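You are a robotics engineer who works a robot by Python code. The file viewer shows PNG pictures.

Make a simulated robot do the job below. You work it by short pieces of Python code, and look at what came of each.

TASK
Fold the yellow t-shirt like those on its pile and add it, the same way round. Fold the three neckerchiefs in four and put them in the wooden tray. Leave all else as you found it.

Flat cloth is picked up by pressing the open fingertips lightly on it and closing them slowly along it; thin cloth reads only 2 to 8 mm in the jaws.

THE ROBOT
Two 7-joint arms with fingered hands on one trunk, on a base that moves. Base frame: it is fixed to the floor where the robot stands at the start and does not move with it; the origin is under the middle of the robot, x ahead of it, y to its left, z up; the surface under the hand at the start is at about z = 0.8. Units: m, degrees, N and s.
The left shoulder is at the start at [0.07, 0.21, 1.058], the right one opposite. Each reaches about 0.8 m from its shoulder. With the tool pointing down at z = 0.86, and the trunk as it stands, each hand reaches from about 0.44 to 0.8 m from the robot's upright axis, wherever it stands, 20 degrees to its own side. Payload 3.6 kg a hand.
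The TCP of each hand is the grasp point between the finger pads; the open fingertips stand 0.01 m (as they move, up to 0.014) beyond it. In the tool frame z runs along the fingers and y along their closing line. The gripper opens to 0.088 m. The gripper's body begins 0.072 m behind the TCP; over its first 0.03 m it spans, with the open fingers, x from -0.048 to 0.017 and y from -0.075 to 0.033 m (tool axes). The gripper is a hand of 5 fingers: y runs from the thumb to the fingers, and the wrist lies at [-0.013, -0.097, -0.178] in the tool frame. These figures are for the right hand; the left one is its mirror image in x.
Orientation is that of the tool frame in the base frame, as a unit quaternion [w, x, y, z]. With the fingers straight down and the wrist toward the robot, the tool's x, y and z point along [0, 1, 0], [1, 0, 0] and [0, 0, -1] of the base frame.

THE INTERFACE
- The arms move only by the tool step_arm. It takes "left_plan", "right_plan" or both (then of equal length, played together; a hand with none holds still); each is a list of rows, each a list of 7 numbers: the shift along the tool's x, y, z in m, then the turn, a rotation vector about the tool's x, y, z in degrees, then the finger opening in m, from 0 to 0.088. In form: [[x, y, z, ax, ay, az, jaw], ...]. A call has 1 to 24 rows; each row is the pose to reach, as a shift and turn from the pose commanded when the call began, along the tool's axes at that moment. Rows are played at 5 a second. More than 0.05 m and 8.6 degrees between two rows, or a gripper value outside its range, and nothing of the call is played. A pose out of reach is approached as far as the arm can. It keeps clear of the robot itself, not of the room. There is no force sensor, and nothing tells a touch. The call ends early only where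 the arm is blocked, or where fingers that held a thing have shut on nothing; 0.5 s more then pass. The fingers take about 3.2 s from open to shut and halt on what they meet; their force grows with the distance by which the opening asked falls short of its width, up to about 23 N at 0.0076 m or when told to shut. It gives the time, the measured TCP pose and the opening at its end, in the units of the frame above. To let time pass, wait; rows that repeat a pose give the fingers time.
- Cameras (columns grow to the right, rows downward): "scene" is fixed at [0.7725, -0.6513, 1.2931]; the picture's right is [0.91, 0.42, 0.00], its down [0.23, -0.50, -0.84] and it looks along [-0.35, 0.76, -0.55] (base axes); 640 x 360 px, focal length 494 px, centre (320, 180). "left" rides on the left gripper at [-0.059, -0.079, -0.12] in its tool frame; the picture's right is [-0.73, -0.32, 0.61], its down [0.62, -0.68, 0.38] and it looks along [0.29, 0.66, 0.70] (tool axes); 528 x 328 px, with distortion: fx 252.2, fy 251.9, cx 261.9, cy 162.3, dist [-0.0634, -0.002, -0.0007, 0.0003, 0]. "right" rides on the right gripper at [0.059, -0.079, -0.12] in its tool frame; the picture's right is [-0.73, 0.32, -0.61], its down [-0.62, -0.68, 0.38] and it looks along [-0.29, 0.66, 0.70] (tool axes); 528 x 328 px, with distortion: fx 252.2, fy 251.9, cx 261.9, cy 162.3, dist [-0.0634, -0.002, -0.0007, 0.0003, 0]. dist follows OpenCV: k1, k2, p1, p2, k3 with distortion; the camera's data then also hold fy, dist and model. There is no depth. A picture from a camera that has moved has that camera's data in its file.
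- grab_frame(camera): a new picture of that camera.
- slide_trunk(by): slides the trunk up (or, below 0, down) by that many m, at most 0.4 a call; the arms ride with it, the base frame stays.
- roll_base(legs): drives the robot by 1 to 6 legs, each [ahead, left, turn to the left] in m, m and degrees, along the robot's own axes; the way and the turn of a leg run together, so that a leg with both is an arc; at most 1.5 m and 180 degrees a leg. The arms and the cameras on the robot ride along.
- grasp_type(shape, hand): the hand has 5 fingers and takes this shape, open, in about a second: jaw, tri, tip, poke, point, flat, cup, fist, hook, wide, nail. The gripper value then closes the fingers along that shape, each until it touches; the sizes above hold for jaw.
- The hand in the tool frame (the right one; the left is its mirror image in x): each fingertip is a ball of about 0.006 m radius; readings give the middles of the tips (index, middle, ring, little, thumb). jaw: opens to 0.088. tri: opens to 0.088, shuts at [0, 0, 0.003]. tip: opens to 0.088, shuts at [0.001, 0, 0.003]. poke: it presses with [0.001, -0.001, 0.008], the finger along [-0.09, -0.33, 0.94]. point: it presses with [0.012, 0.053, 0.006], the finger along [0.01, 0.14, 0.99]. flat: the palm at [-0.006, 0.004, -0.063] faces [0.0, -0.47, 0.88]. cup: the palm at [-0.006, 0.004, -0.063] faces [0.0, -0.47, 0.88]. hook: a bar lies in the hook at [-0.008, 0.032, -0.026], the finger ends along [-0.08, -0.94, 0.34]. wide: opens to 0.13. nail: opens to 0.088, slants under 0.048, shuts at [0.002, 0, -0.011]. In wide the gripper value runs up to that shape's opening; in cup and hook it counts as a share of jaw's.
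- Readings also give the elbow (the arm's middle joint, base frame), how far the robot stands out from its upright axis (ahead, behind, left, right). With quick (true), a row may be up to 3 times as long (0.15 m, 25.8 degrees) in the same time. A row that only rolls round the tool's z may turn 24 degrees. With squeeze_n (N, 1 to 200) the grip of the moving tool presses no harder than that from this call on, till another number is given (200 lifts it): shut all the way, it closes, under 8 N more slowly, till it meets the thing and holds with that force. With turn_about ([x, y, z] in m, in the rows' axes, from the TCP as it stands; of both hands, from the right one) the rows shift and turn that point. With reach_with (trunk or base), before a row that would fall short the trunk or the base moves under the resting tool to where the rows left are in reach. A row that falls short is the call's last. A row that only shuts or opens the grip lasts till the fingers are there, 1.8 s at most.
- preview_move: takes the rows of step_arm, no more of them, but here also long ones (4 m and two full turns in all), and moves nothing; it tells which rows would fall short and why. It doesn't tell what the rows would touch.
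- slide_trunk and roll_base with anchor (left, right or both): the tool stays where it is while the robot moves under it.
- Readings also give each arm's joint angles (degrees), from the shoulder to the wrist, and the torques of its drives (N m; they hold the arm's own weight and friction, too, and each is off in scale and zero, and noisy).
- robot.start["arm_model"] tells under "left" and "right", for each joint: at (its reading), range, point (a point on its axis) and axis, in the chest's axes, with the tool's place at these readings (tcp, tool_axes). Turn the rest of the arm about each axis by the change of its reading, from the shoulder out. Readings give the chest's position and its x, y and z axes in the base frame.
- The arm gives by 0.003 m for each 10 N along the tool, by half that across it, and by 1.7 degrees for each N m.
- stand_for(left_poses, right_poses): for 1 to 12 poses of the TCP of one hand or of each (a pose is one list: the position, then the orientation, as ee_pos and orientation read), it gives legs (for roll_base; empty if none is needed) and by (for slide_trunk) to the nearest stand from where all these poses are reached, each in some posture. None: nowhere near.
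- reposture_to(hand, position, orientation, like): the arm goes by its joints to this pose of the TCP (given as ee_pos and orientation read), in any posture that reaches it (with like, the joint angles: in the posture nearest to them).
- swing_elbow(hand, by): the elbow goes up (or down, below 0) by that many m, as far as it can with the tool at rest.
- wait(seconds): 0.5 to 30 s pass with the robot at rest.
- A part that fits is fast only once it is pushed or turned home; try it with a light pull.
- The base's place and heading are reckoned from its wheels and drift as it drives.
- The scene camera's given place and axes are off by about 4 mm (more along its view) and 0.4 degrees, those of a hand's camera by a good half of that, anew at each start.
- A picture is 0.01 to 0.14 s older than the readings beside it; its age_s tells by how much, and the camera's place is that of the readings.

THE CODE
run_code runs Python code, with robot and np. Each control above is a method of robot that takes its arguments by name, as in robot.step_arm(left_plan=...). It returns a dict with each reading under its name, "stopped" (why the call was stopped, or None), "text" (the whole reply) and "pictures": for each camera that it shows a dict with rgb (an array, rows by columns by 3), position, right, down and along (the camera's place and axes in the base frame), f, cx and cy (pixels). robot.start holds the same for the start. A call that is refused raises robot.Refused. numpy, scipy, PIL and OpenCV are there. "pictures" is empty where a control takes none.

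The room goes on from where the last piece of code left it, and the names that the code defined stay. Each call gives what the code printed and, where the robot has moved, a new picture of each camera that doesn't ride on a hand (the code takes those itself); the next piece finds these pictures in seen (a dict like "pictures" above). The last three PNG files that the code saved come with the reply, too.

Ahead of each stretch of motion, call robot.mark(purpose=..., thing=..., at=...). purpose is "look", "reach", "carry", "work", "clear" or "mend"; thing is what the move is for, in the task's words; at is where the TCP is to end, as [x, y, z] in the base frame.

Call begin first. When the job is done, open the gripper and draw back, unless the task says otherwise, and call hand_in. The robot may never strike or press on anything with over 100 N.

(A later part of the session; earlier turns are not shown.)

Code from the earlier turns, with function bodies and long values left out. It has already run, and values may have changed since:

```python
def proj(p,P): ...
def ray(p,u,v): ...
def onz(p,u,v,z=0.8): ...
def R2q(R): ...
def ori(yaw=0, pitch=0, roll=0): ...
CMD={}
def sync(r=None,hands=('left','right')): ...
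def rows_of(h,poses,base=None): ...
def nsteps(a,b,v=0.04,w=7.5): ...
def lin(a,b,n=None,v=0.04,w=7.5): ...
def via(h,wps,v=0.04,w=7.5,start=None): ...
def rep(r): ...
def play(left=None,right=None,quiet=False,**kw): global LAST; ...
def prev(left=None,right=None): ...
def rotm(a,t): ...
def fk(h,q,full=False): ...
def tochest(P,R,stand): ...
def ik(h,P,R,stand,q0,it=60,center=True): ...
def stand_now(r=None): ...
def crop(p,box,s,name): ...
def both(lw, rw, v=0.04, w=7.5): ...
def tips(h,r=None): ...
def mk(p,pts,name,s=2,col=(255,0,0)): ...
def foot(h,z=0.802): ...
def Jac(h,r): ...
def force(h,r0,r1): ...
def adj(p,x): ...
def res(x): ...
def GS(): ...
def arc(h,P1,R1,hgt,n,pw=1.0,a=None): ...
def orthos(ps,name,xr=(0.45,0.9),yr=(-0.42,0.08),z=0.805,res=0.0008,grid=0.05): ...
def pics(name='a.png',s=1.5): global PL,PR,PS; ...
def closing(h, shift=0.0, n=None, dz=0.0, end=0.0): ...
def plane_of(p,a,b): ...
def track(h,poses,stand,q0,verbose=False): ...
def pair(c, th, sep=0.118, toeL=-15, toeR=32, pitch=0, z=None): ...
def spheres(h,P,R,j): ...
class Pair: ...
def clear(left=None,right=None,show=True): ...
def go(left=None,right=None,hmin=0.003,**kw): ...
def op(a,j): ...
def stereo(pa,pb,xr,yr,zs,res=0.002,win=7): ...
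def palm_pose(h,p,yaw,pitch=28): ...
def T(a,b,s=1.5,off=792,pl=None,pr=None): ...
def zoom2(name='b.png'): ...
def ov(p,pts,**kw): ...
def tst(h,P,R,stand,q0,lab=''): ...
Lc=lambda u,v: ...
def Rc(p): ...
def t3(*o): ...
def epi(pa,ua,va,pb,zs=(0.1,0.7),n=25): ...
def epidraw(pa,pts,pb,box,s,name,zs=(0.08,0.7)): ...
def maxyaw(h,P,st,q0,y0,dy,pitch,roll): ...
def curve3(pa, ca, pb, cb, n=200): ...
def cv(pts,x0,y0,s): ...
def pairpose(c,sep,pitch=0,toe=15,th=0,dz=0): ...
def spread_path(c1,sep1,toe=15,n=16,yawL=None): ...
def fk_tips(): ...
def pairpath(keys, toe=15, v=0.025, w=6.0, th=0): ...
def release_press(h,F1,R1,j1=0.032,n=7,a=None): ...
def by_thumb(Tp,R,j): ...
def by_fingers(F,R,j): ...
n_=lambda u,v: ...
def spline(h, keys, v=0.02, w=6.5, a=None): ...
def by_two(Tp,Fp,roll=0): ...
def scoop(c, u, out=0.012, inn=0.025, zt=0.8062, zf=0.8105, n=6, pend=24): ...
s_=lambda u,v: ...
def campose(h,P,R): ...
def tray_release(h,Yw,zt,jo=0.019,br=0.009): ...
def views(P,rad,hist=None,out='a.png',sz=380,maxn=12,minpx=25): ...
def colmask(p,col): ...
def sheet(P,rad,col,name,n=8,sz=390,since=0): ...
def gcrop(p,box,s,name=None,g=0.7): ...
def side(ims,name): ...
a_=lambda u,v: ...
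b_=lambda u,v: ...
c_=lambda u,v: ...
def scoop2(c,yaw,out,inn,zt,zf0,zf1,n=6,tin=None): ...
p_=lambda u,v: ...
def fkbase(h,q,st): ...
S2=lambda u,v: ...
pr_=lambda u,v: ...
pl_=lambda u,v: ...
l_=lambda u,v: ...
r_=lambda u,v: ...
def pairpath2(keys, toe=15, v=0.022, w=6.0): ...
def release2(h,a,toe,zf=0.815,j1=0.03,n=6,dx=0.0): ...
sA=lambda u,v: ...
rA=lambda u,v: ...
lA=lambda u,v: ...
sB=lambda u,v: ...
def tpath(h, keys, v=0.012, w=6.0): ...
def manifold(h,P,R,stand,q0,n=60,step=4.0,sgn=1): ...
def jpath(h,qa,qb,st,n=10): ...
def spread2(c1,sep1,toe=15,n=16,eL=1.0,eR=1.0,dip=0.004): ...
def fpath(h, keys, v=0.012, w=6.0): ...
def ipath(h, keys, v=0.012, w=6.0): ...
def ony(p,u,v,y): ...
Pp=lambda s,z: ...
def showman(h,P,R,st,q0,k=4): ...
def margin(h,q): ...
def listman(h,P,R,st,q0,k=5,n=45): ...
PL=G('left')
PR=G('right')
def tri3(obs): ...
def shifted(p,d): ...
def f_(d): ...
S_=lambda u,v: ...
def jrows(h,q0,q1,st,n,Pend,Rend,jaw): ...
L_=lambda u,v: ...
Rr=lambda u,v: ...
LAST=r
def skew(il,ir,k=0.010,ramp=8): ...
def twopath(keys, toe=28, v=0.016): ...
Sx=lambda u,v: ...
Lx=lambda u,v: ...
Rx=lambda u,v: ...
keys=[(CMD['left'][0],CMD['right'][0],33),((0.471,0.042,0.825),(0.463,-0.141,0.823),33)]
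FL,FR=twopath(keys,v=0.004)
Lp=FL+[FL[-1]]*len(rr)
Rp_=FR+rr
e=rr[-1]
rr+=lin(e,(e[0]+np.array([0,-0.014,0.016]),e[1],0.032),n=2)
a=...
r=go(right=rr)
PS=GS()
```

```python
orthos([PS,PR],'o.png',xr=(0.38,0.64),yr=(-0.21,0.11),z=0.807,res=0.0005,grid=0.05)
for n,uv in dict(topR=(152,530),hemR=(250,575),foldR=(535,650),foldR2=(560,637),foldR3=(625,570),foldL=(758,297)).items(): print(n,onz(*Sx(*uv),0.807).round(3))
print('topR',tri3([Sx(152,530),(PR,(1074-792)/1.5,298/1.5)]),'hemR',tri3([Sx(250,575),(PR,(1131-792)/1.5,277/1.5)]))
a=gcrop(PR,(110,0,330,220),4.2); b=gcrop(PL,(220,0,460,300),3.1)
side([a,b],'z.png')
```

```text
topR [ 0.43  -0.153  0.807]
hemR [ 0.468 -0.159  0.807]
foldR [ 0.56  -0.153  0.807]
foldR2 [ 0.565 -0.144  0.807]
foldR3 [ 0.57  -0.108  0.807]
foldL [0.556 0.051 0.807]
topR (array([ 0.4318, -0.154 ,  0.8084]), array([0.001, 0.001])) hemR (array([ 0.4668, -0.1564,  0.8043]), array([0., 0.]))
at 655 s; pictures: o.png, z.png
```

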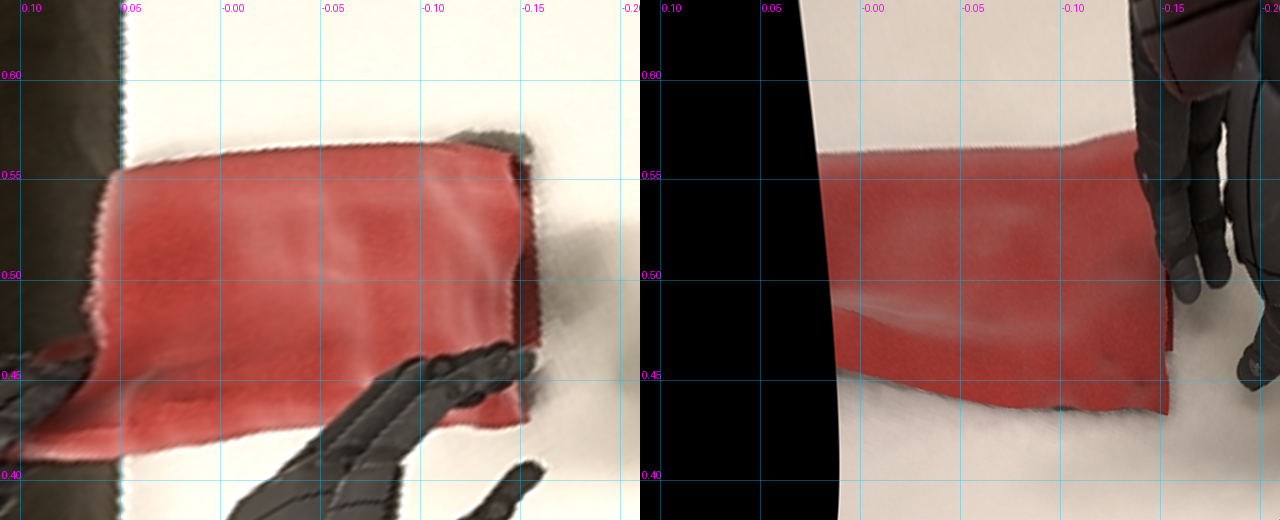

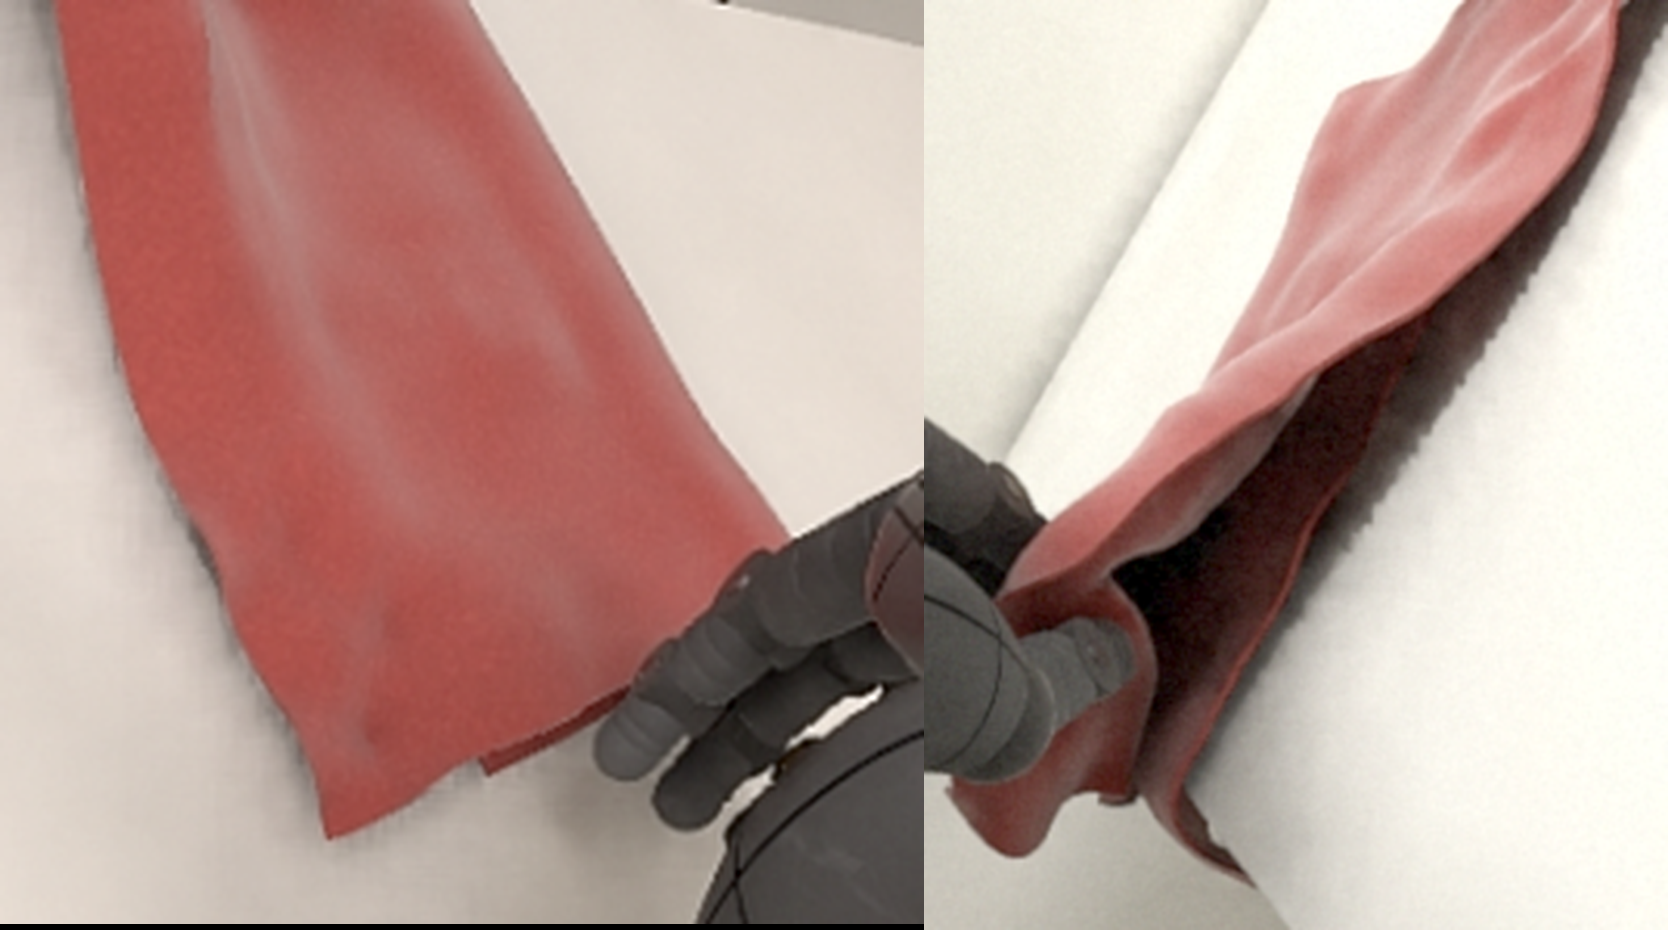

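```python
def onx(p,u,v,x):
    o=np.array(p['position']); d=ray(p,u,v); return o+d*(x-o[0])/d[0]
print(PL['position'],PR['position'])
Lx=lambda u,v:(PL,220+(u-924)/3.1,v/3.1)
for uv in [(1200,750),(1183,790),(1178,820),(1210,858),(1255,885)]:
    print(uv,[onx(*Lx(*uv),x).round(3).tolist() for x in (0.445,0.452,0.46)])
print('table edge',onz(*Lx(1215,835),0.8).round(4),onz(*Lx(1285,925),0.8).round(4))
eL=cv([(1005-924,605),(1080-924,568),(1160-924,480),(1240-924,430),(1320-924,365),(1430-924,300),(1530-924,210),(1590-924,130),(1612-924,60),(1620-924,5)],220,0,3.1)
eR=cv([(58,0),(80,170),(110,320),(135,410),(175,480),(215,560),(240,640),(290,720),(328,835)],110,0,4.2)
eS=cv([(460,145),(420,185),(385,235),(350,295),(310,355)],220,130,5)
print('S-L',[ (np.round(x[0],3).tolist(),x[1]) for x in curve3(PS,eS,PL,eL)])
print('R-L',[ (np.round(x[0],3).tolist(),x[1]) for x in curve3(PR,eR,PL,eL)])
print('S-R',[ (np.round(x[0],3).tolist(),x[1]) for x in curve3(PS,eS,PR,eR)])
```

```text
[0.3242 0.0272 0.8747] [ 0.3629 -0.1591  0.9722]
(1200, 750) [[0.445, 0.045, 0.808], [0.452, 0.046, 0.804], [0.46, 0.047, 0.799]]
(1183, 790) [[0.445, 0.053, 0.807], [0.452, 0.054, 0.803], [0.46, 0.056, 0.798]]
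(1178, 820) [[0.445, 0.058, 0.805], [0.452, 0.059, 0.801], [0.46, 0.061, 0.796]]
(1210, 858) [[0.445, 0.061, 0.796], [0.452, 0.063, 0.791], [0.46, 0.065, 0.786]]
(1255, 885) [[0.445, 0.062, 0.785], [0.452, 0.064, 0.78], [0.46, 0.066, 0.774]]
table edge [0.4407 0.056  0.8   ] [0.4156 0.0568 0.8   ]
S-L [([0.444, 0.038, 0.849], 0.0), ([0.437, 0.018, 0.841], 0.0001), ([0.435, -0.004, 0.832], 0.0001), ([0.433, -0.028, 0.821], 0.0002), ([0.43, -0.053, 0.81], 0.0002)]
R-L [([0.446, -0.008, 0.827], 0.0001), ([0.442, -0.034, 0.816], 0.0002), ([0.44, -0.056, 0.806], 0.0), ([0.438, -0.072, 0.802], 0.0001), ([0.441, -0.085, 0.799], 0.0001), ([0.439, -0.102, 0.803], 0.0), ([0.44, -0.115, 0.801], 0.0032), ([0.448, -0.128, 0.794], 0.0062), ([0.455, -0.146, 0.785], 0.0128)]
S-R [([0.45, 0.002, 0.847], 0.022), ([0.444, -0.009, 0.844], 0.0127), ([0.441, -0.018, 0.839], 0.0023), ([0.438, -0.037, 0.828], 0.0), ([0.435, -0.061, 0.817], 0.0002)]
at 655 s; pictures: none, as the robot has not moved
```

```python
st=stand_now()
Lt=(np.array([0.495,0.037,0.873]),pairpose(np.zeros(3),0.18,24,28)[0][1],0.0)
pl_up=lin(CMD['left'],Lt,n=9)
Re=ori(15,38,0)
pe=by_thumb(np.array([0.412,-0.105,0.826]),Re,0.032); print(pe[0].round(3))
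mid=(np.array([0.44,-0.15,0.852]),ori(22,17,0),0.032)
pr_e=via('right',[mid,pe],v=0.012,w=6.0); print(len(pr_e))
pl_up=lin(CMD['left'],Lt,n=len(pr_e))
prev(left=pl_up,right=pr_e); clear(left=pl_up,right=pr_e)
for P,R,j in pr_e: print(P.round(3),'thumb',(P+R.apply([0,-j/2-0.006,0.002])).round(3),'fing',(P+R.apply([0,j/2+0.006,0.003])).round(3))
listman('right',pe[0],Re,st,[70,44,-110,120,-19,-60,90],k=6)
```

```text
[ 0.427 -0.101  0.842]
9
every row is in reach
left fingertips at the last pose, as now bent (base frame): [[0.5, 0.03, 0.872], [0.498, 0.044, 0.872], [0.504, 0.058, 0.877], [0.507, 0.068, 0.89], [0.493, 0.034, 0.872]]
right fingertips at the last pose, as now bent (base frame): [[0.445, -0.091, 0.854], [0.449, -0.105, 0.854], [0.452, -0.118, 0.856], [0.45, -0.132, 0.865], [0.412, -0.105, 0.826]]
clear: hands 0.088 (row 7) poles 0.198 (row 8) wall 0.447
[ 0.448 -0.171  0.846] thumb [ 0.428 -0.181  0.843] fing [ 0.467 -0.161  0.843]
[ 0.445 -0.164  0.848] thumb [ 0.426 -0.173  0.843] fing [ 0.465 -0.155  0.847]
[ 0.443 -0.157  0.85 ] thumb [ 0.423 -0.166  0.844] fing [ 0.463 -0.148  0.851]
[ 0.44  -0.15   0.852] thumb [ 0.421 -0.158  0.844] fing [ 0.46  -0.142  0.856]
[ 0.437 -0.14   0.85 ] thumb [ 0.419 -0.147  0.84 ] fing [ 0.458 -0.133  0.855]
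[ 0.435 -0.13   0.848] thumb [ 0.417 -0.137  0.837] fing [ 0.455 -0.123  0.855]
[ 0.432 -0.121  0.846] thumb [ 0.415 -0.126  0.834] fing [ 0.452 -0.114  0.854]
[ 0.43  -0.111  0.844] thumb [ 0.413 -0.116  0.83 ] fing [ 0.449 -0.105  0.854]
[ 0.427 -0.101  0.842] thumb [ 0.412 -0.105  0.827] fing [ 0.446 -0.096  0.853]
    [-17. -24.  -4. 120.  17. -37. -43.] -1.2
    [-15. -14. -10. 120.   8. -34. -24.] 9.1
    [-13.  -4. -16. 120.  -2. -34.  -6.] 18.8
    [-10.   5. -22. 120. -12. -35.  13.] 23.7
    [ -5.  15. -29. 120. -20. -38.  31.] 23.7
    [  2.  24. -39. 120. -27. -43.  48.] 23.7
    [ 11.  33. -51. 120. -31. -49.  62.] 23.7
    [ 23.  39. -65. 120. -33. -55.  75.] 23.7
    [ 34.  42. -77. 120. -33. -60.  84.] 20.7
    [ 47.  42. -93. 120. -32. -66.  95.] 15.0
    [  61.   40. -109.  120.  -30.  -72.  105.] 9.4
    [  74.   35. -124.  120.  -26.  -77.  116.] 3.9
    [  85.   27. -137.  120.  -22.  -82.  128.] -1.4
    [  94.   16. -149.  120.  -15.  -87.  141.] -5.9
at 655 s; pictures: scene
```

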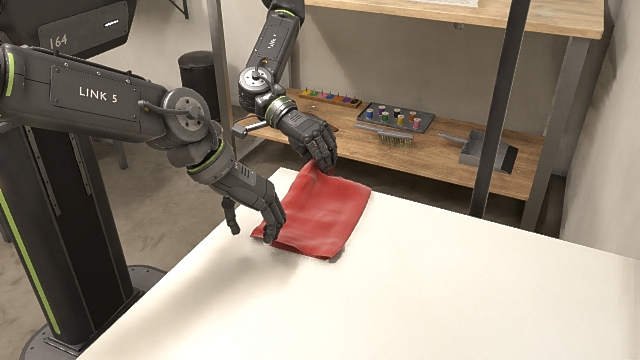

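```python
robot.mark(purpose='mend',thing='red neckerchief (regrip the upper edge to even the fold)',at=pe[0].round(3).tolist())
r=go(left=pl_up,right=pr_e); print(r['stopped'])
pics('s1.png'); PS=GS()
gcrop(PS,(220,130,420,290),5,'z.png')
```

```text
clear: hands 0.088 (row 7) poles 0.198 (row 8) wall 0.447
left [0.4946 0.038  0.8732] err [-0.4  1.   0.2] ang 0.2 jaw 0.0 elbow [0.259, 0.35, 1.119] q [83.4, 41.6, -111.9, 114.4, 6.7, -52.0, 81.5]
right [ 0.4278 -0.1005  0.8432] err [0.5 0.4 1. ] ang 0.1 jaw 0.0318 elbow [0.228, -0.433, 1.029] q [61.0, 40.8, -108.0, 121.2, -29.4, -72.0, 103.7]
t 658.2 stopped None base [-0.057, -0.0438, -0.2] chest [-0.0527, -0.0434, 1.1579]
None
at 658 s; pictures: scene, s1.png, z.png
```

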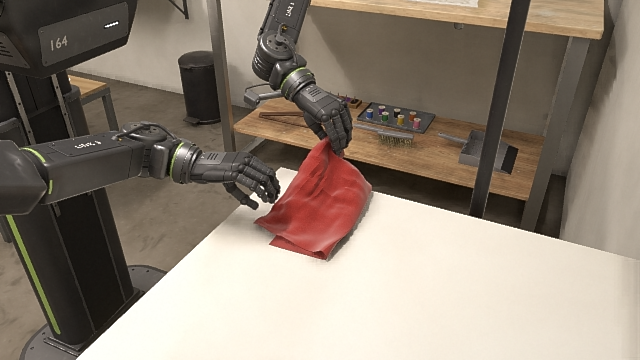

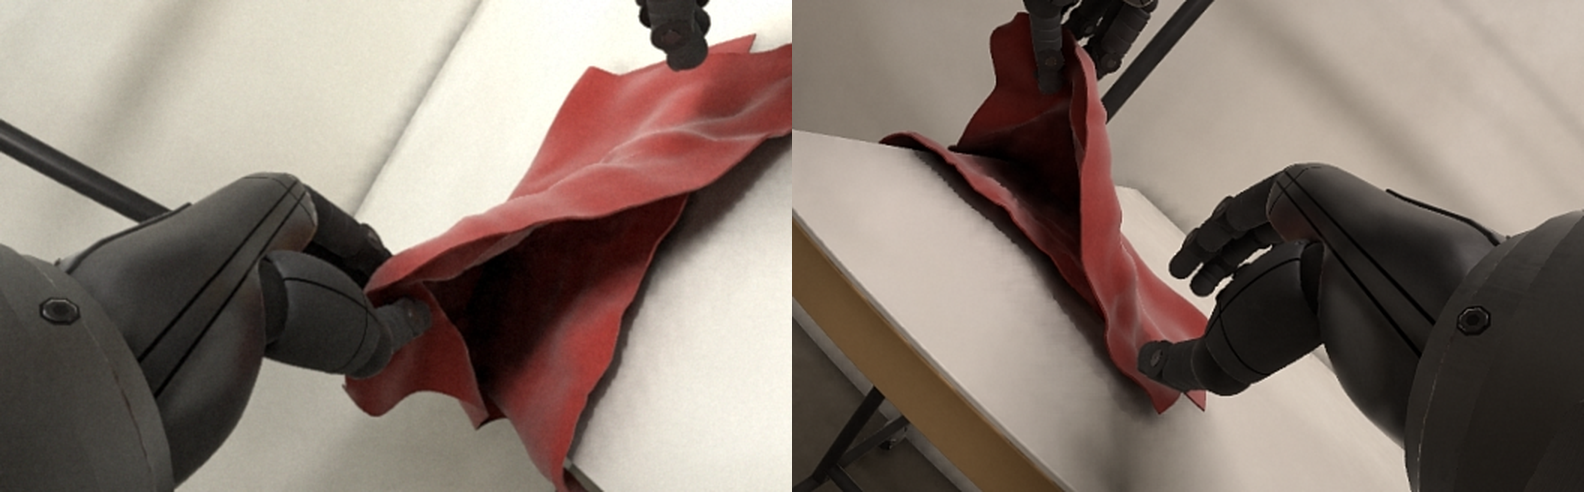

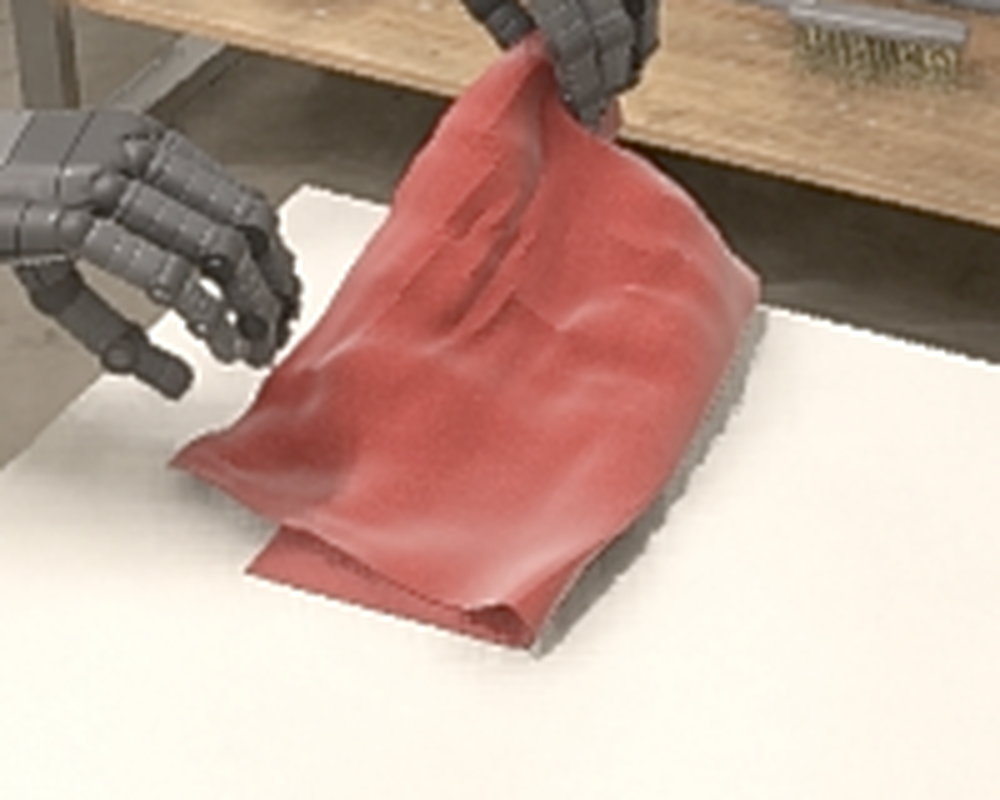

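```python
a=gcrop(PL,(300,0,528,200),4); b=gcrop(PR,(150,110,300,300),4.2)
side([a,b],'z.png')
print('corner',tri3([Sx(168,466),(PR,(1160-792)/1.5,414/1.5)]))
eL=cv([(370,287),(430,260),(480,236),(560,219),(630,208),(700,188),(735,165),(765,140),(790,130)],0,0,1.5)
eR=cv([(1082-792,50),(1083-792,150),(1082-792,250),(1095-792,290),(1106-792,325),(1112-792,360),(1135-792,385),(1150-792,398),(1160-792,414)],0,0,1.5)
eS=cv([(530,35),(455,100),(400,180),(385,225),(345,285),(300,335),(270,380),(235,425),(195,440),(168,466)],220,130,5)
print('S-L',[ (np.round(x[0],3).tolist(),x[1]) for x in curve3(PS,eS,PL,eL)])
print('R-L',[ (np.round(x[0],3).tolist(),x[1]) for x in curve3(PR,eR,PL,eL)])
print('S-R',[ (np.round(x[0],3).tolist(),x[1]) for x in curve3(PS,eS,PR,eR)])
print('shadow',[onz(PL,u/1.5,v/1.5,0.8).round(3).tolist() for u,v in [(690,232),(730,195),(760,168),(788,150)]])
```

```text
corner (array([ 0.4209, -0.1253,  0.8106]), array([0.0017, 0.0017]))
S-L [([0.472, 0.033, 0.902], 0.0003), ([0.457, 0.005, 0.887], 0.0), ([0.448, -0.017, 0.865], 0.0), ([0.447, -0.026, 0.852], 0.0002), ([0.44, -0.043, 0.836], 0.0002), ([0.433, -0.062, 0.825], 0.0001), ([0.43, -0.079, 0.816], 0.0), ([0.428, -0.091, 0.806], 0.0042), ([0.424, -0.097, 0.803], 0.0109), ([0.423, -0.104, 0.798], 0.0155)]
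R-L [([0.441, 0.004, 0.896], 0.0022), ([0.536, 0.006, 0.853], 0.0), ([0.418, -0.057, 0.842], 0.0001), ([0.592, -0.06, 0.762], 0.0), ([-0.946, -0.043, 1.465], 0.0), ([-0.623, 0.02, 1.375], 0.0), ([0.441, -0.107, 0.796], 0.0082), ([0.445, -0.115, 0.792], 0.0116), ([0.449, -0.123, 0.786], 0.014)]
S-R [([0.477, 0.023, 0.903], 0.0044), ([0.459, 0.003, 0.889], 0.0001), ([0.45, -0.02, 0.868], 0.0004), ([0.449, -0.031, 0.856], 0.0003), ([0.442, -0.048, 0.84], 0.0003), ([0.435, -0.067, 0.829], 0.0001), ([0.432, -0.083, 0.82], 0.0001), ([0.428, -0.099, 0.811], 0.0), ([0.422, -0.114, 0.814], 0.0), ([0.42, -0.125, 0.811], 0.0018)]
shadow [[0.455, -0.047, 0.8], [0.447, -0.064, 0.8], [0.44, -0.077, 0.8], [0.433, -0.084, 0.8]]
at 658 s; pictures: z.png
```

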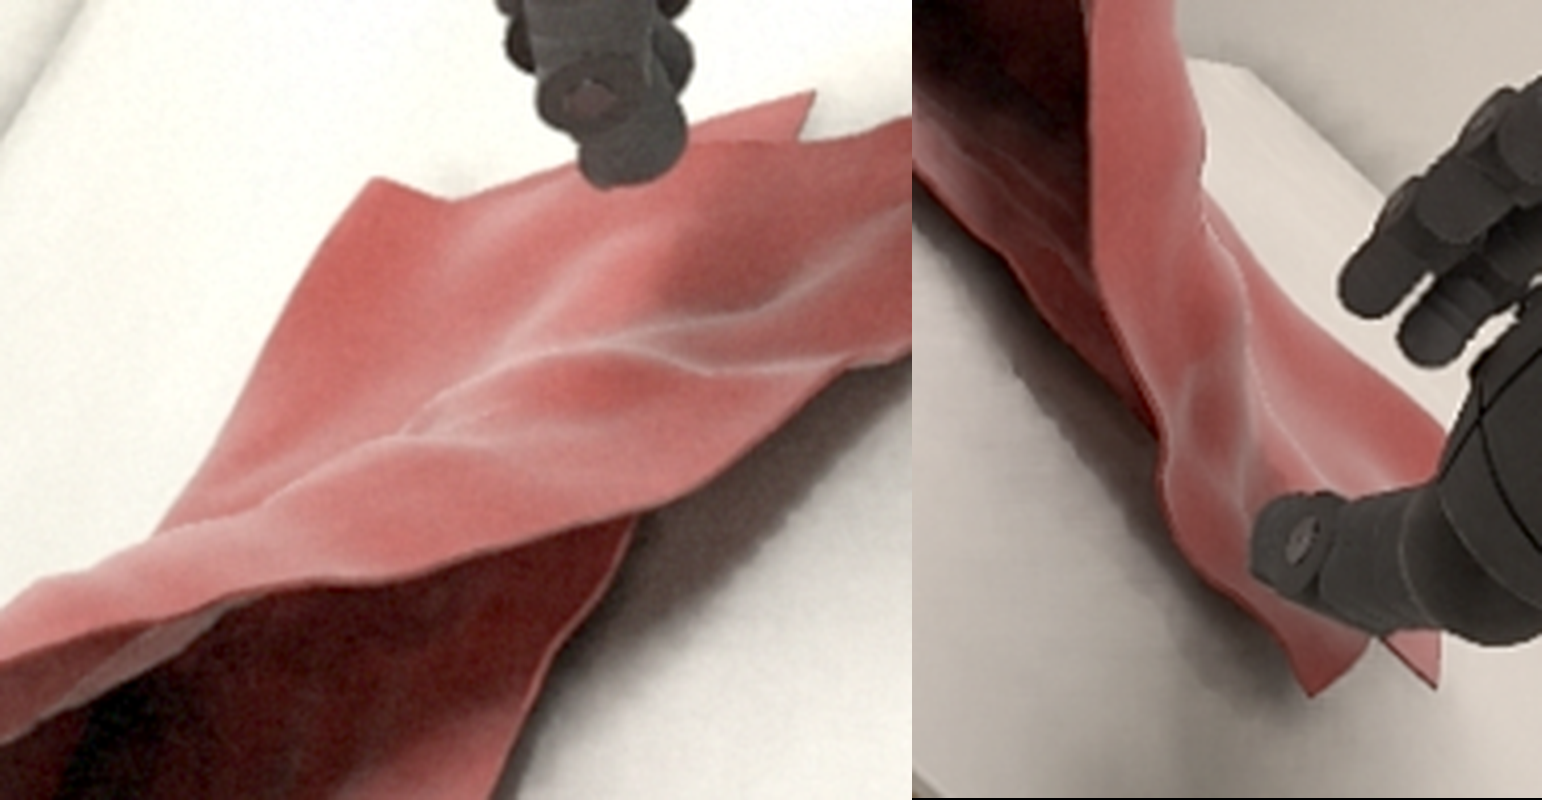

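```python
o_=(14,42,0)
kt=[((0.409,-0.086,0.819),(15,40,0),0.04),((0.417,-0.069,0.8098),o_,0.045),((0.432,-0.069,0.8086),o_,0.045),((0.444,-0.079,0.8086),o_,0.042),((0.449,-0.091,0.8086),o_,0.036)]
try: pt=tpath('right',kt,v=0.009)
except Exception as e:
    print('E',e); pt=tpath('right',[(k[0],ori(*k[1]),k[2]) for k in kt],v=0.009)
def showrows(rows,a=None):
    a=a or rows[0]
    for P,R,j in rows:
        print(P.round(3),round(j,3),'thumb',(P+R.apply([0,-j/2-0.006,0.002])).round(4),'fing',(P+R.apply([0,j/2+0.006,0.003])).round(3),round(np.linalg.norm(P-a[0]),3),round(np.degrees((a[1].inv()*R).magnitude()),1)); a=(P,R,j)
showrows(pt,CMD['right'])
prev(right=pt); clear(right=pt); print(tips('right').round(4))
```

```text
[ 0.426 -0.095  0.841] 0.035 thumb [ 0.41   -0.0995  0.8253] fing [ 0.446 -0.09   0.854] 0.006 0.6
[ 0.426 -0.089  0.84 ] 0.037 thumb [ 0.409  -0.0936  0.8232] fing [ 0.446 -0.084  0.853] 0.006 0.6
[ 0.427 -0.083  0.839] 0.04 thumb [ 0.4088 -0.0873  0.8206] fing [ 0.448 -0.077  0.853] 0.007 0.7
[ 0.428 -0.075  0.836] 0.042 thumb [ 0.4097 -0.0799  0.8172] fing [ 0.45  -0.069  0.852] 0.008 0.9
[ 0.432 -0.067  0.833] 0.044 thumb [ 0.4129 -0.0721  0.8131] fing [ 0.454 -0.062  0.85 ] 0.009 1.1
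[ 0.437 -0.064  0.831] 0.045 thumb [ 0.4174 -0.0691  0.8107] fing [ 0.459 -0.059  0.848] 0.006 0.4
[ 0.445 -0.064  0.83 ] 0.045 thumb [ 0.4256 -0.0691  0.8099] fing [ 0.467 -0.059  0.847] 0.008 0.0
[ 0.453 -0.065  0.83 ] 0.045 thumb [ 0.4335 -0.0694  0.8097] fing [ 0.475 -0.059  0.847] 0.008 0.0
[ 0.459 -0.069  0.83 ] 0.044 thumb [ 0.4398 -0.074   0.8097] fing [ 0.481 -0.064  0.846] 0.008 0.0
[ 0.462 -0.075  0.829] 0.042 thumb [ 0.4442 -0.0798  0.8097] fing [ 0.484 -0.07   0.845] 0.007 0.0
[ 0.464 -0.081  0.828] 0.039 thumb [ 0.447  -0.0854  0.8097] fing [ 0.485 -0.076  0.843] 0.006 0.0
[ 0.465 -0.087  0.827] 0.036 thumb [ 0.4487 -0.0911  0.8097] fing [ 0.484 -0.082  0.841] 0.006 0.0
every row is in reach
right fingertips at the last pose, as now bent (base frame): [[0.482, -0.078, 0.84], [0.485, -0.091, 0.84], [0.488, -0.105, 0.842], [0.485, -0.119, 0.851], [0.451, -0.091, 0.81]]
clear: hands 0.065 (row 7) poles 0.198 (row 0) wall 0.447
[[ 0.4454 -0.0905  0.8547]
 [ 0.449  -0.1044  0.8544]
 [ 0.4526 -0.1181  0.8568]
 [ 0.4497 -0.1322  0.8665]
 [ 0.4121 -0.1045  0.8267]]
at 658 s; pictures: scene
```

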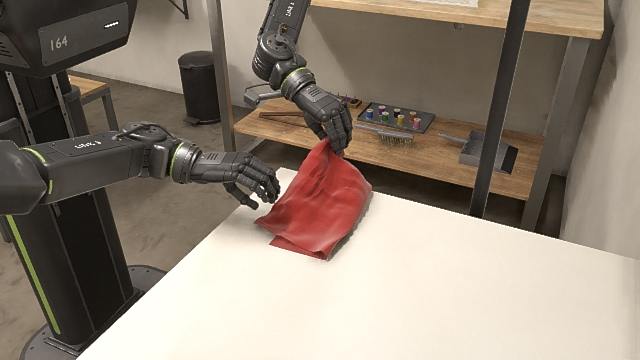

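```python
robot.mark(purpose='mend',thing='red neckerchief (regrip the upper edge to even the fold)',at=pt[-1][0].round(3).tolist())
r=go(right=pt); print(r['stopped']); print(tips('right').round(4))
pics('s1.png'); PS=GS()
a=gcrop(PS,(220,130,400,280),5); b=gcrop(PR,(150,130,320,300),4.4)
side([a,b],'z.png')
```

```text
clear: hands 0.065 (row 7) poles 0.198 (row 0) wall 0.447
left [0.4946 0.0381 0.8732] err [-0.4  1.1  0.2] ang 0.2 jaw 0.0 elbow [0.259, 0.35, 1.119] q [83.2, 41.6, -111.9, 114.2, 6.5, -51.9, 81.6]
right [ 0.465  -0.0867  0.8278] err [0.3 0.4 0.6] ang 0.1 jaw 0.0224 elbow [0.208, -0.415, 0.983] q [48.1, 36.9, -93.3, 110.2, -36.7, -63.9, 99.8]
t 661.2 stopped None base [-0.057, -0.0438, -0.2] chest [-0.0527, -0.0433, 1.1591]
None
[[ 0.4767 -0.0783  0.8367]
 [ 0.4828 -0.093   0.8374]
 [ 0.4827 -0.1067  0.8366]
 [ 0.4783 -0.1194  0.8459]
 [ 0.4561 -0.0888  0.8172]]
at 661 s; pictures: scene, s1.png, z.png
```

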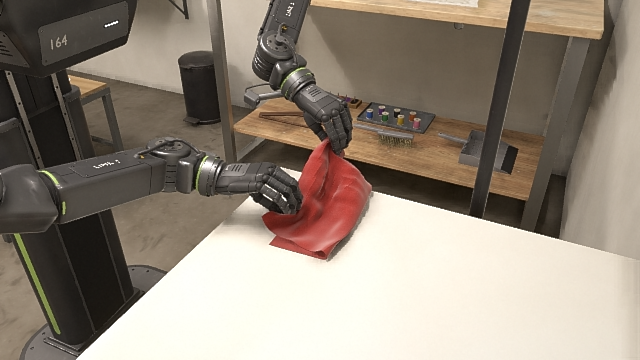

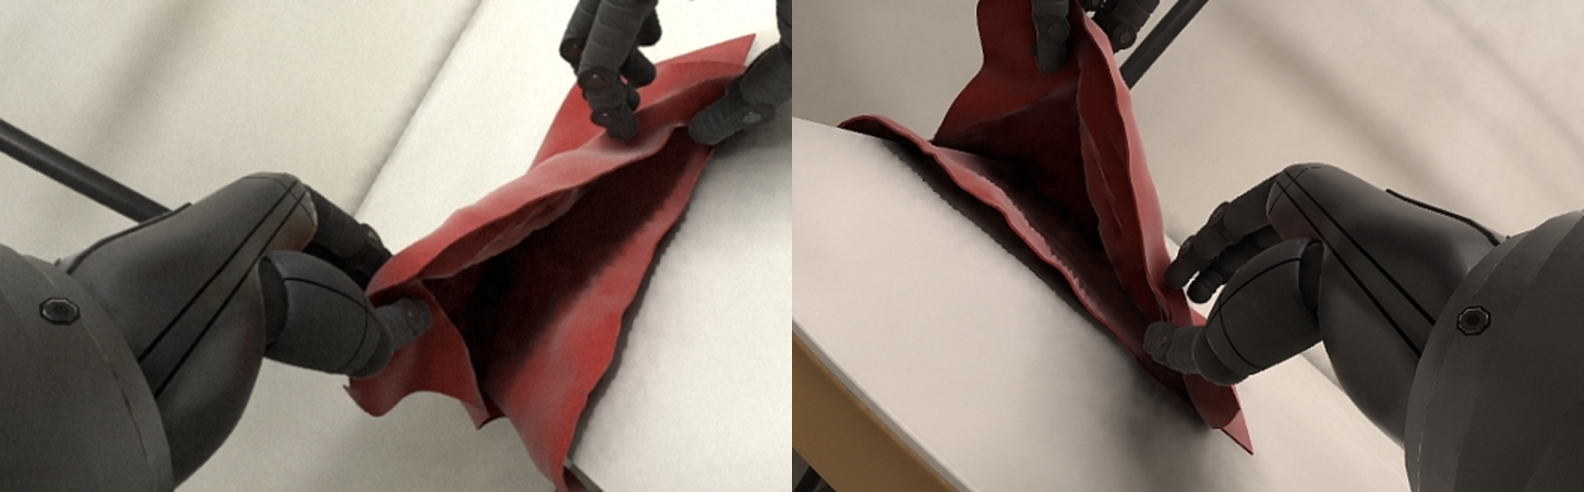

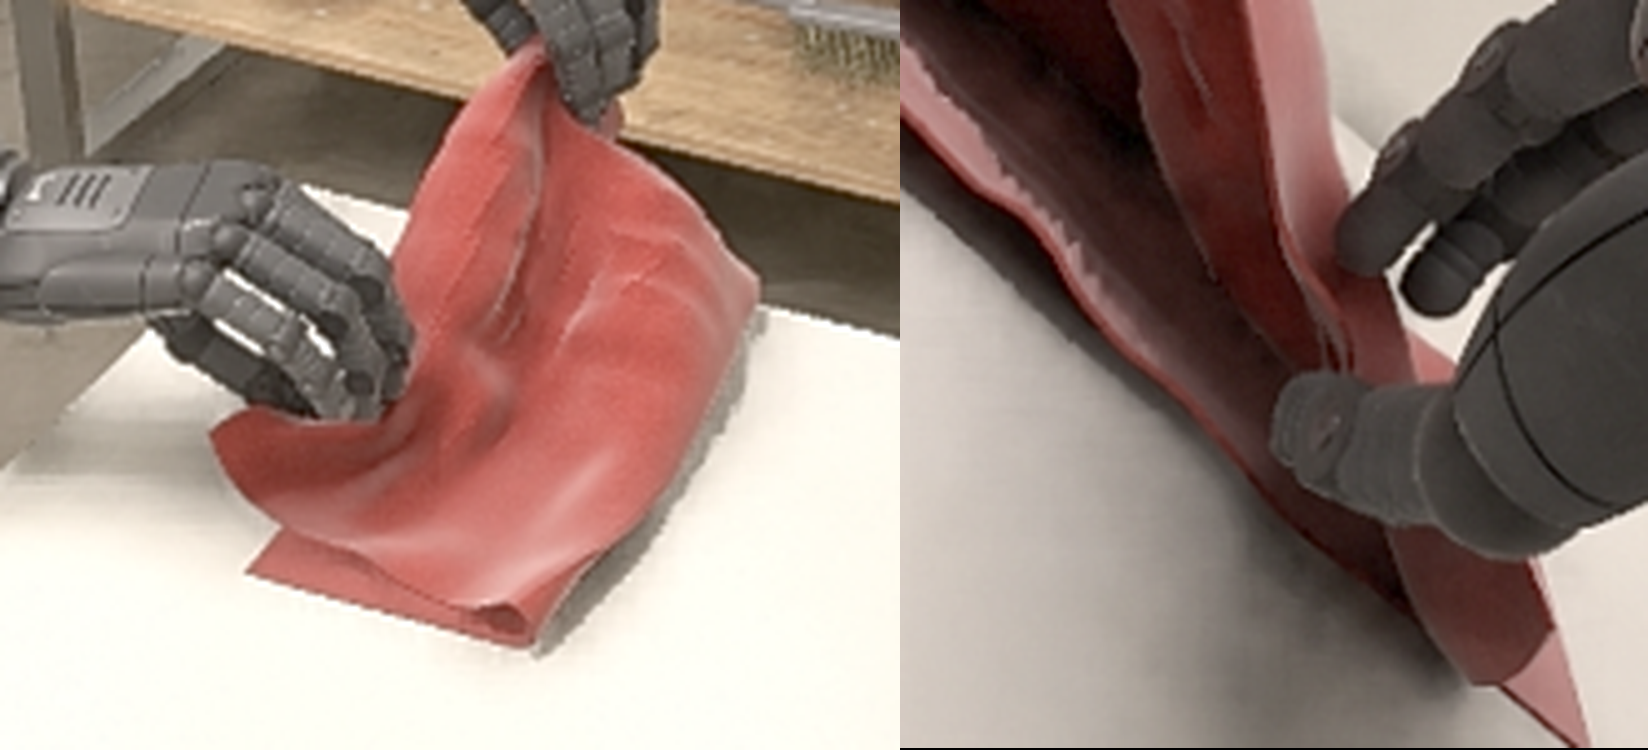

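```python
pics('s1.png'); PS=GS()
a=gcrop(PL,(370,10,528,150),5.5); b=gcrop(PR,(210,170,310,290),6.4)
side([a,b],'z.png')
t=tips('right')
for i,X in enumerate(t): print(i,X.round(4),((np.array(proj(PL,X)).ravel()[:2]-[370,10])*5.5).round(0),((np.array(proj(PR,X)).ravel()[:2]-[210,170])*6.4+[869,0]).round(0))
print(LAST['right_fingertips'],LAST['right_grip_width'],CMD['right'][2])
```

```text
0 [ 0.4767 -0.0783  0.8367] [259. 384.] [1148.  117.]
1 [ 0.4828 -0.093   0.8374] [261. 287.] [1260.  192.]
2 [ 0.4827 -0.1067  0.8366] [310. 200.] [1351.  282.]
3 [ 0.4783 -0.1194  0.8459] [339.  54.] [1506.  308.]
4 [ 0.4561 -0.0888  0.8172] [561. 384.] [1081.  396.]
[[0.0053, 0.0159, 0.0024], [-0.0104, 0.0181, 0.0034], [-0.0237, 0.0151, 0.0017], [-0.0349, 0.0159, -0.0101], [0.0001, -0.0139, 0.0017]] 0.0224 0.036
at 661 s; pictures: s1.png, z.png
```

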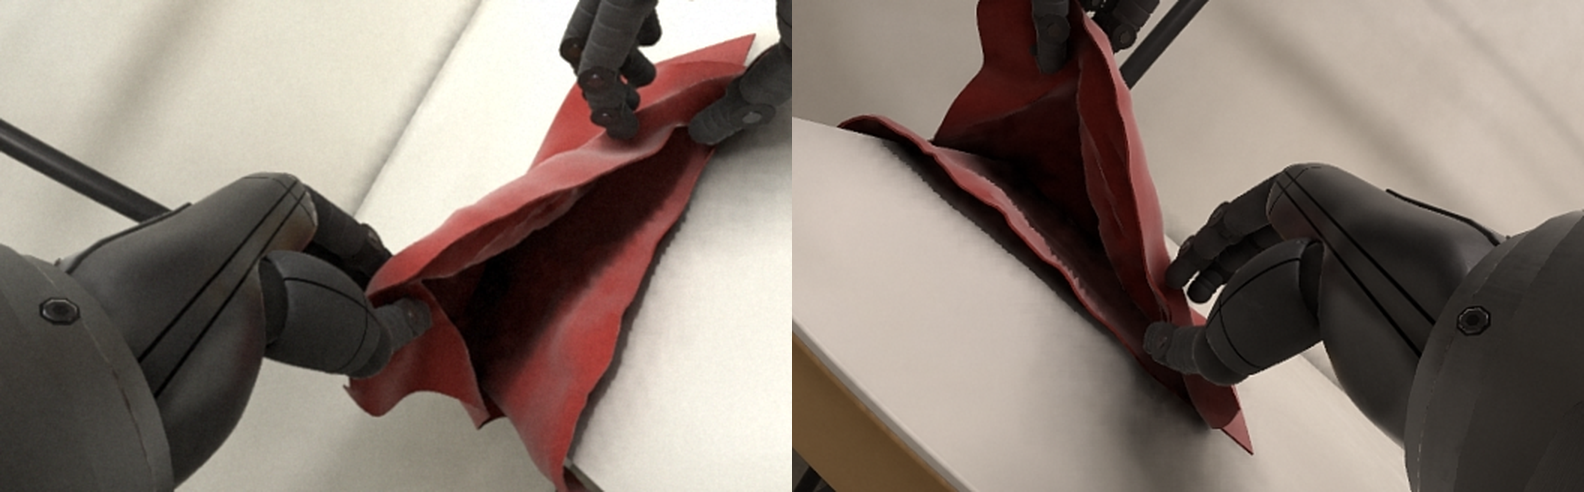

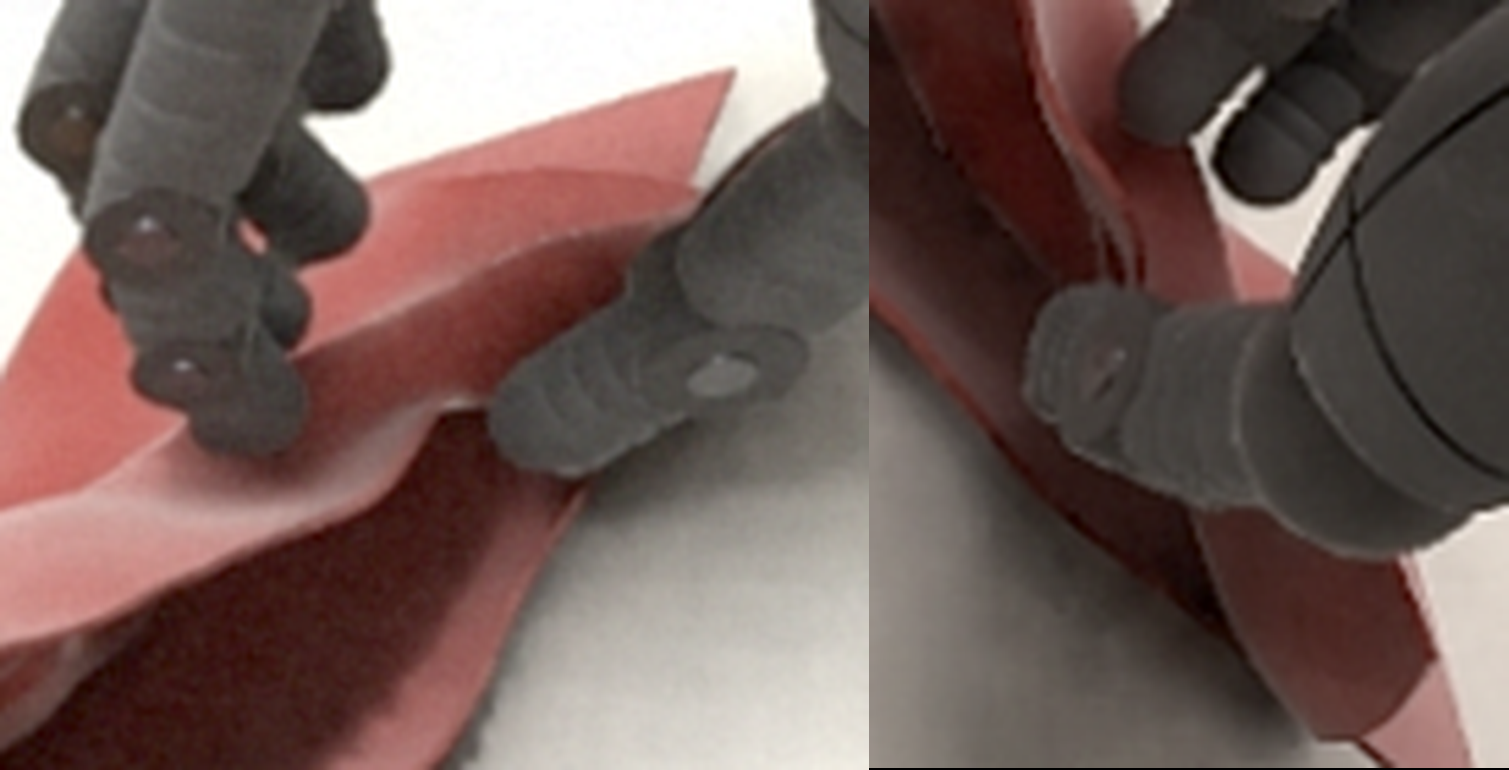

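```python
pb=by_thumb(np.array([0.412,-0.092,0.816]),ori(15,40,0),0.042)
pr_b=lin(CMD['right'],pb,n=6)
Lt=(np.array([0.492,0.018,0.912]),pairpose(np.zeros(3),0.18,20,28)[0][1],0.0)
pl_up=lin(CMD['left'],Lt,n=6)
prev(left=pl_up,right=pr_b)
robot.mark(purpose='mend',thing='red neckerchief (regrip the upper edge to even the fold)',at=pb[0].round(3).tolist())
r=go(left=pl_up,right=pr_b); print(r['stopped']); print(tips('right').round(4))
pics('s1.png'); PS=GS()
gcrop(PS,(220,110,420,290),5,'z.png')
```

```text
every row is in reach
left fingertips at the last pose, as now bent (base frame): [[0.497, 0.011, 0.911], [0.495, 0.025, 0.911], [0.501, 0.039, 0.916], [0.505, 0.049, 0.928], [0.49, 0.015, 0.912]]
right fingertips at the last pose, as now bent (base frame): [[0.444, -0.078, 0.845], [0.449, -0.092, 0.846], [0.447, -0.106, 0.845], [0.445, -0.12, 0.854], [0.422, -0.088, 0.826]]
clear: hands 0.080 (row 0) poles 0.199 (row 0) wall 0.448
left [0.4919 0.0183 0.9119] err [-0.1  0.3 -0.1] ang 0.1 jaw 0.0 elbow [0.27, 0.339, 1.148] q [89.7, 39.1, -110.1, 115.9, 20.8, -54.1, 76.6]
right [ 0.4308 -0.0867  0.8364] err [0.3 0.3 0.4] ang 0.4 jaw 0.042 elbow [0.201, -0.426, 0.986] q [47.9, 39.4, -95.1, 117.9, -35.2, -67.8, 96.6]
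t 663.0 stopped None base [-0.057, -0.0438, -0.2] chest [-0.0528, -0.0434, 1.1588]
None
[[ 0.4513 -0.0759  0.8517]
 [ 0.4547 -0.0898  0.8516]
 [ 0.456  -0.1028  0.8537]
 [ 0.4551 -0.1177  0.8634]
 [ 0.412  -0.0915  0.817 ]]
at 663 s; pictures: scene, s1.png, z.png
```

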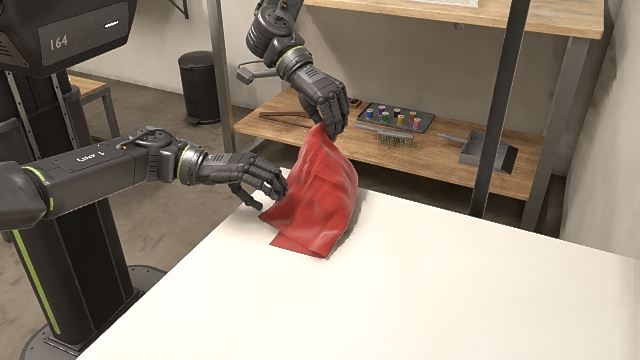

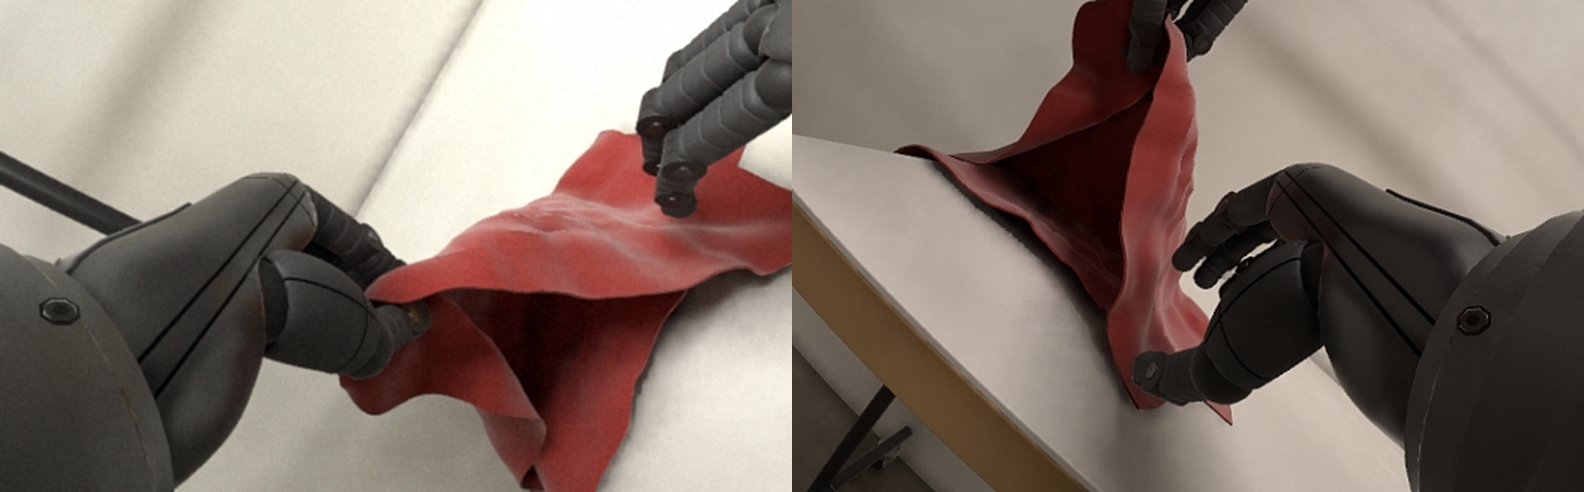

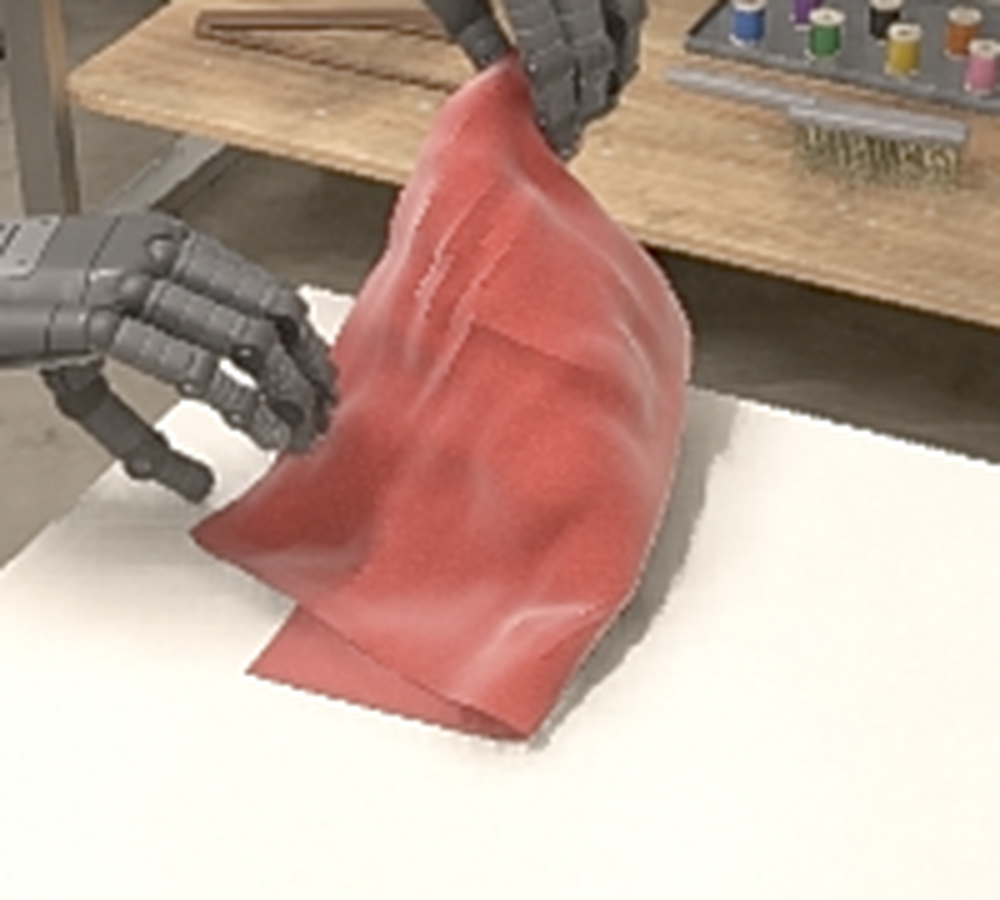

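```python
Sx=lambda u,v:(PS,220+u/5,110+v/5)
print('corner',tri3([Sx(190,535),(PR,(1136-792)/1.5,408/1.5)]))
eL=cv([(368,298),(400,303),(450,288),(520,292),(600,297),(665,294),(700,280),(735,268),(762,275),(790,264)],0,0,1.5)
eR=cv([(1168-792,20),(1160-792,80),(1135-792,140),(1122-792,220),(1123-792,275),(1110-792,310),(1109-792,340),(1120-792,375),(1136-792,408)],0,0,1.5)
eS=cv([(505,60),(445,100),(410,180),(385,255),(350,320),(335,360),(280,455),(265,480),(225,510),(190,535)],220,110,5)
print('S-L',[ (np.round(x[0],3).tolist(),x[1]) for x in curve3(PS,eS,PL,eL)])
print('S-R',[ (np.round(x[0],3).tolist(),x[1]) for x in curve3(PS,eS,PR,eR)])
print('L-S',[ (np.round(x[0],3).tolist(),x[1]) for x in curve3(PL,eL,PS,eS)])
a=gcrop(PL,(350,100,528,260),5); b=gcrop(PR,(180,150,300,300),5.4)
side([a,b],'z.png')
```

```text
corner (array([ 0.4139, -0.0999,  0.8042]), array([0.0024, 0.0024]))
S-L [([0.471, 0.015, 0.938], 0.0), ([0.456, 0.001, 0.926], 0.0001), ([0.449, -0.011, 0.901], 0.0001), ([0.445, -0.022, 0.877], 0.0002), ([0.438, -0.035, 0.856], 0.0), ([0.437, -0.044, 0.846], 0.0001), ([0.426, -0.065, 0.817], 0.0), ([0.424, -0.072, 0.81], 0.0), ([0.42, -0.08, 0.803], 0.0067), ([0.417, -0.086, 0.797], 0.013)]
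S-R [([0.474, 0.011, 0.937], 0.0033), ([0.456, 0.001, 0.926], 0.0002), ([0.451, -0.015, 0.903], 0.0001), ([0.446, -0.025, 0.879], 0.0001), ([0.44, -0.039, 0.859], 0.0002), ([0.438, -0.047, 0.848], 0.0001), ([0.428, -0.068, 0.82], 0.0), ([0.426, -0.075, 0.813], 0.0), ([0.418, -0.09, 0.808], 0.0001), ([0.413, -0.1, 0.805], 0.0025)]
L-S [([0.472, 0.015, 0.939], 0.0016), ([0.465, 0.012, 0.933], 0.0), ([0.456, 0.001, 0.926], 0.0003), ([0.45, -0.009, 0.906], 0.0), ([0.445, -0.022, 0.878], 0.0001), ([0.438, -0.034, 0.857], 0.0), ([0.436, -0.047, 0.843], 0.0001), ([0.432, -0.059, 0.832], 0.0001), ([0.427, -0.062, 0.82], 0.0), ([0.424, -0.073, 0.81], 0.0001)]
at 663 s; pictures: z.png
```

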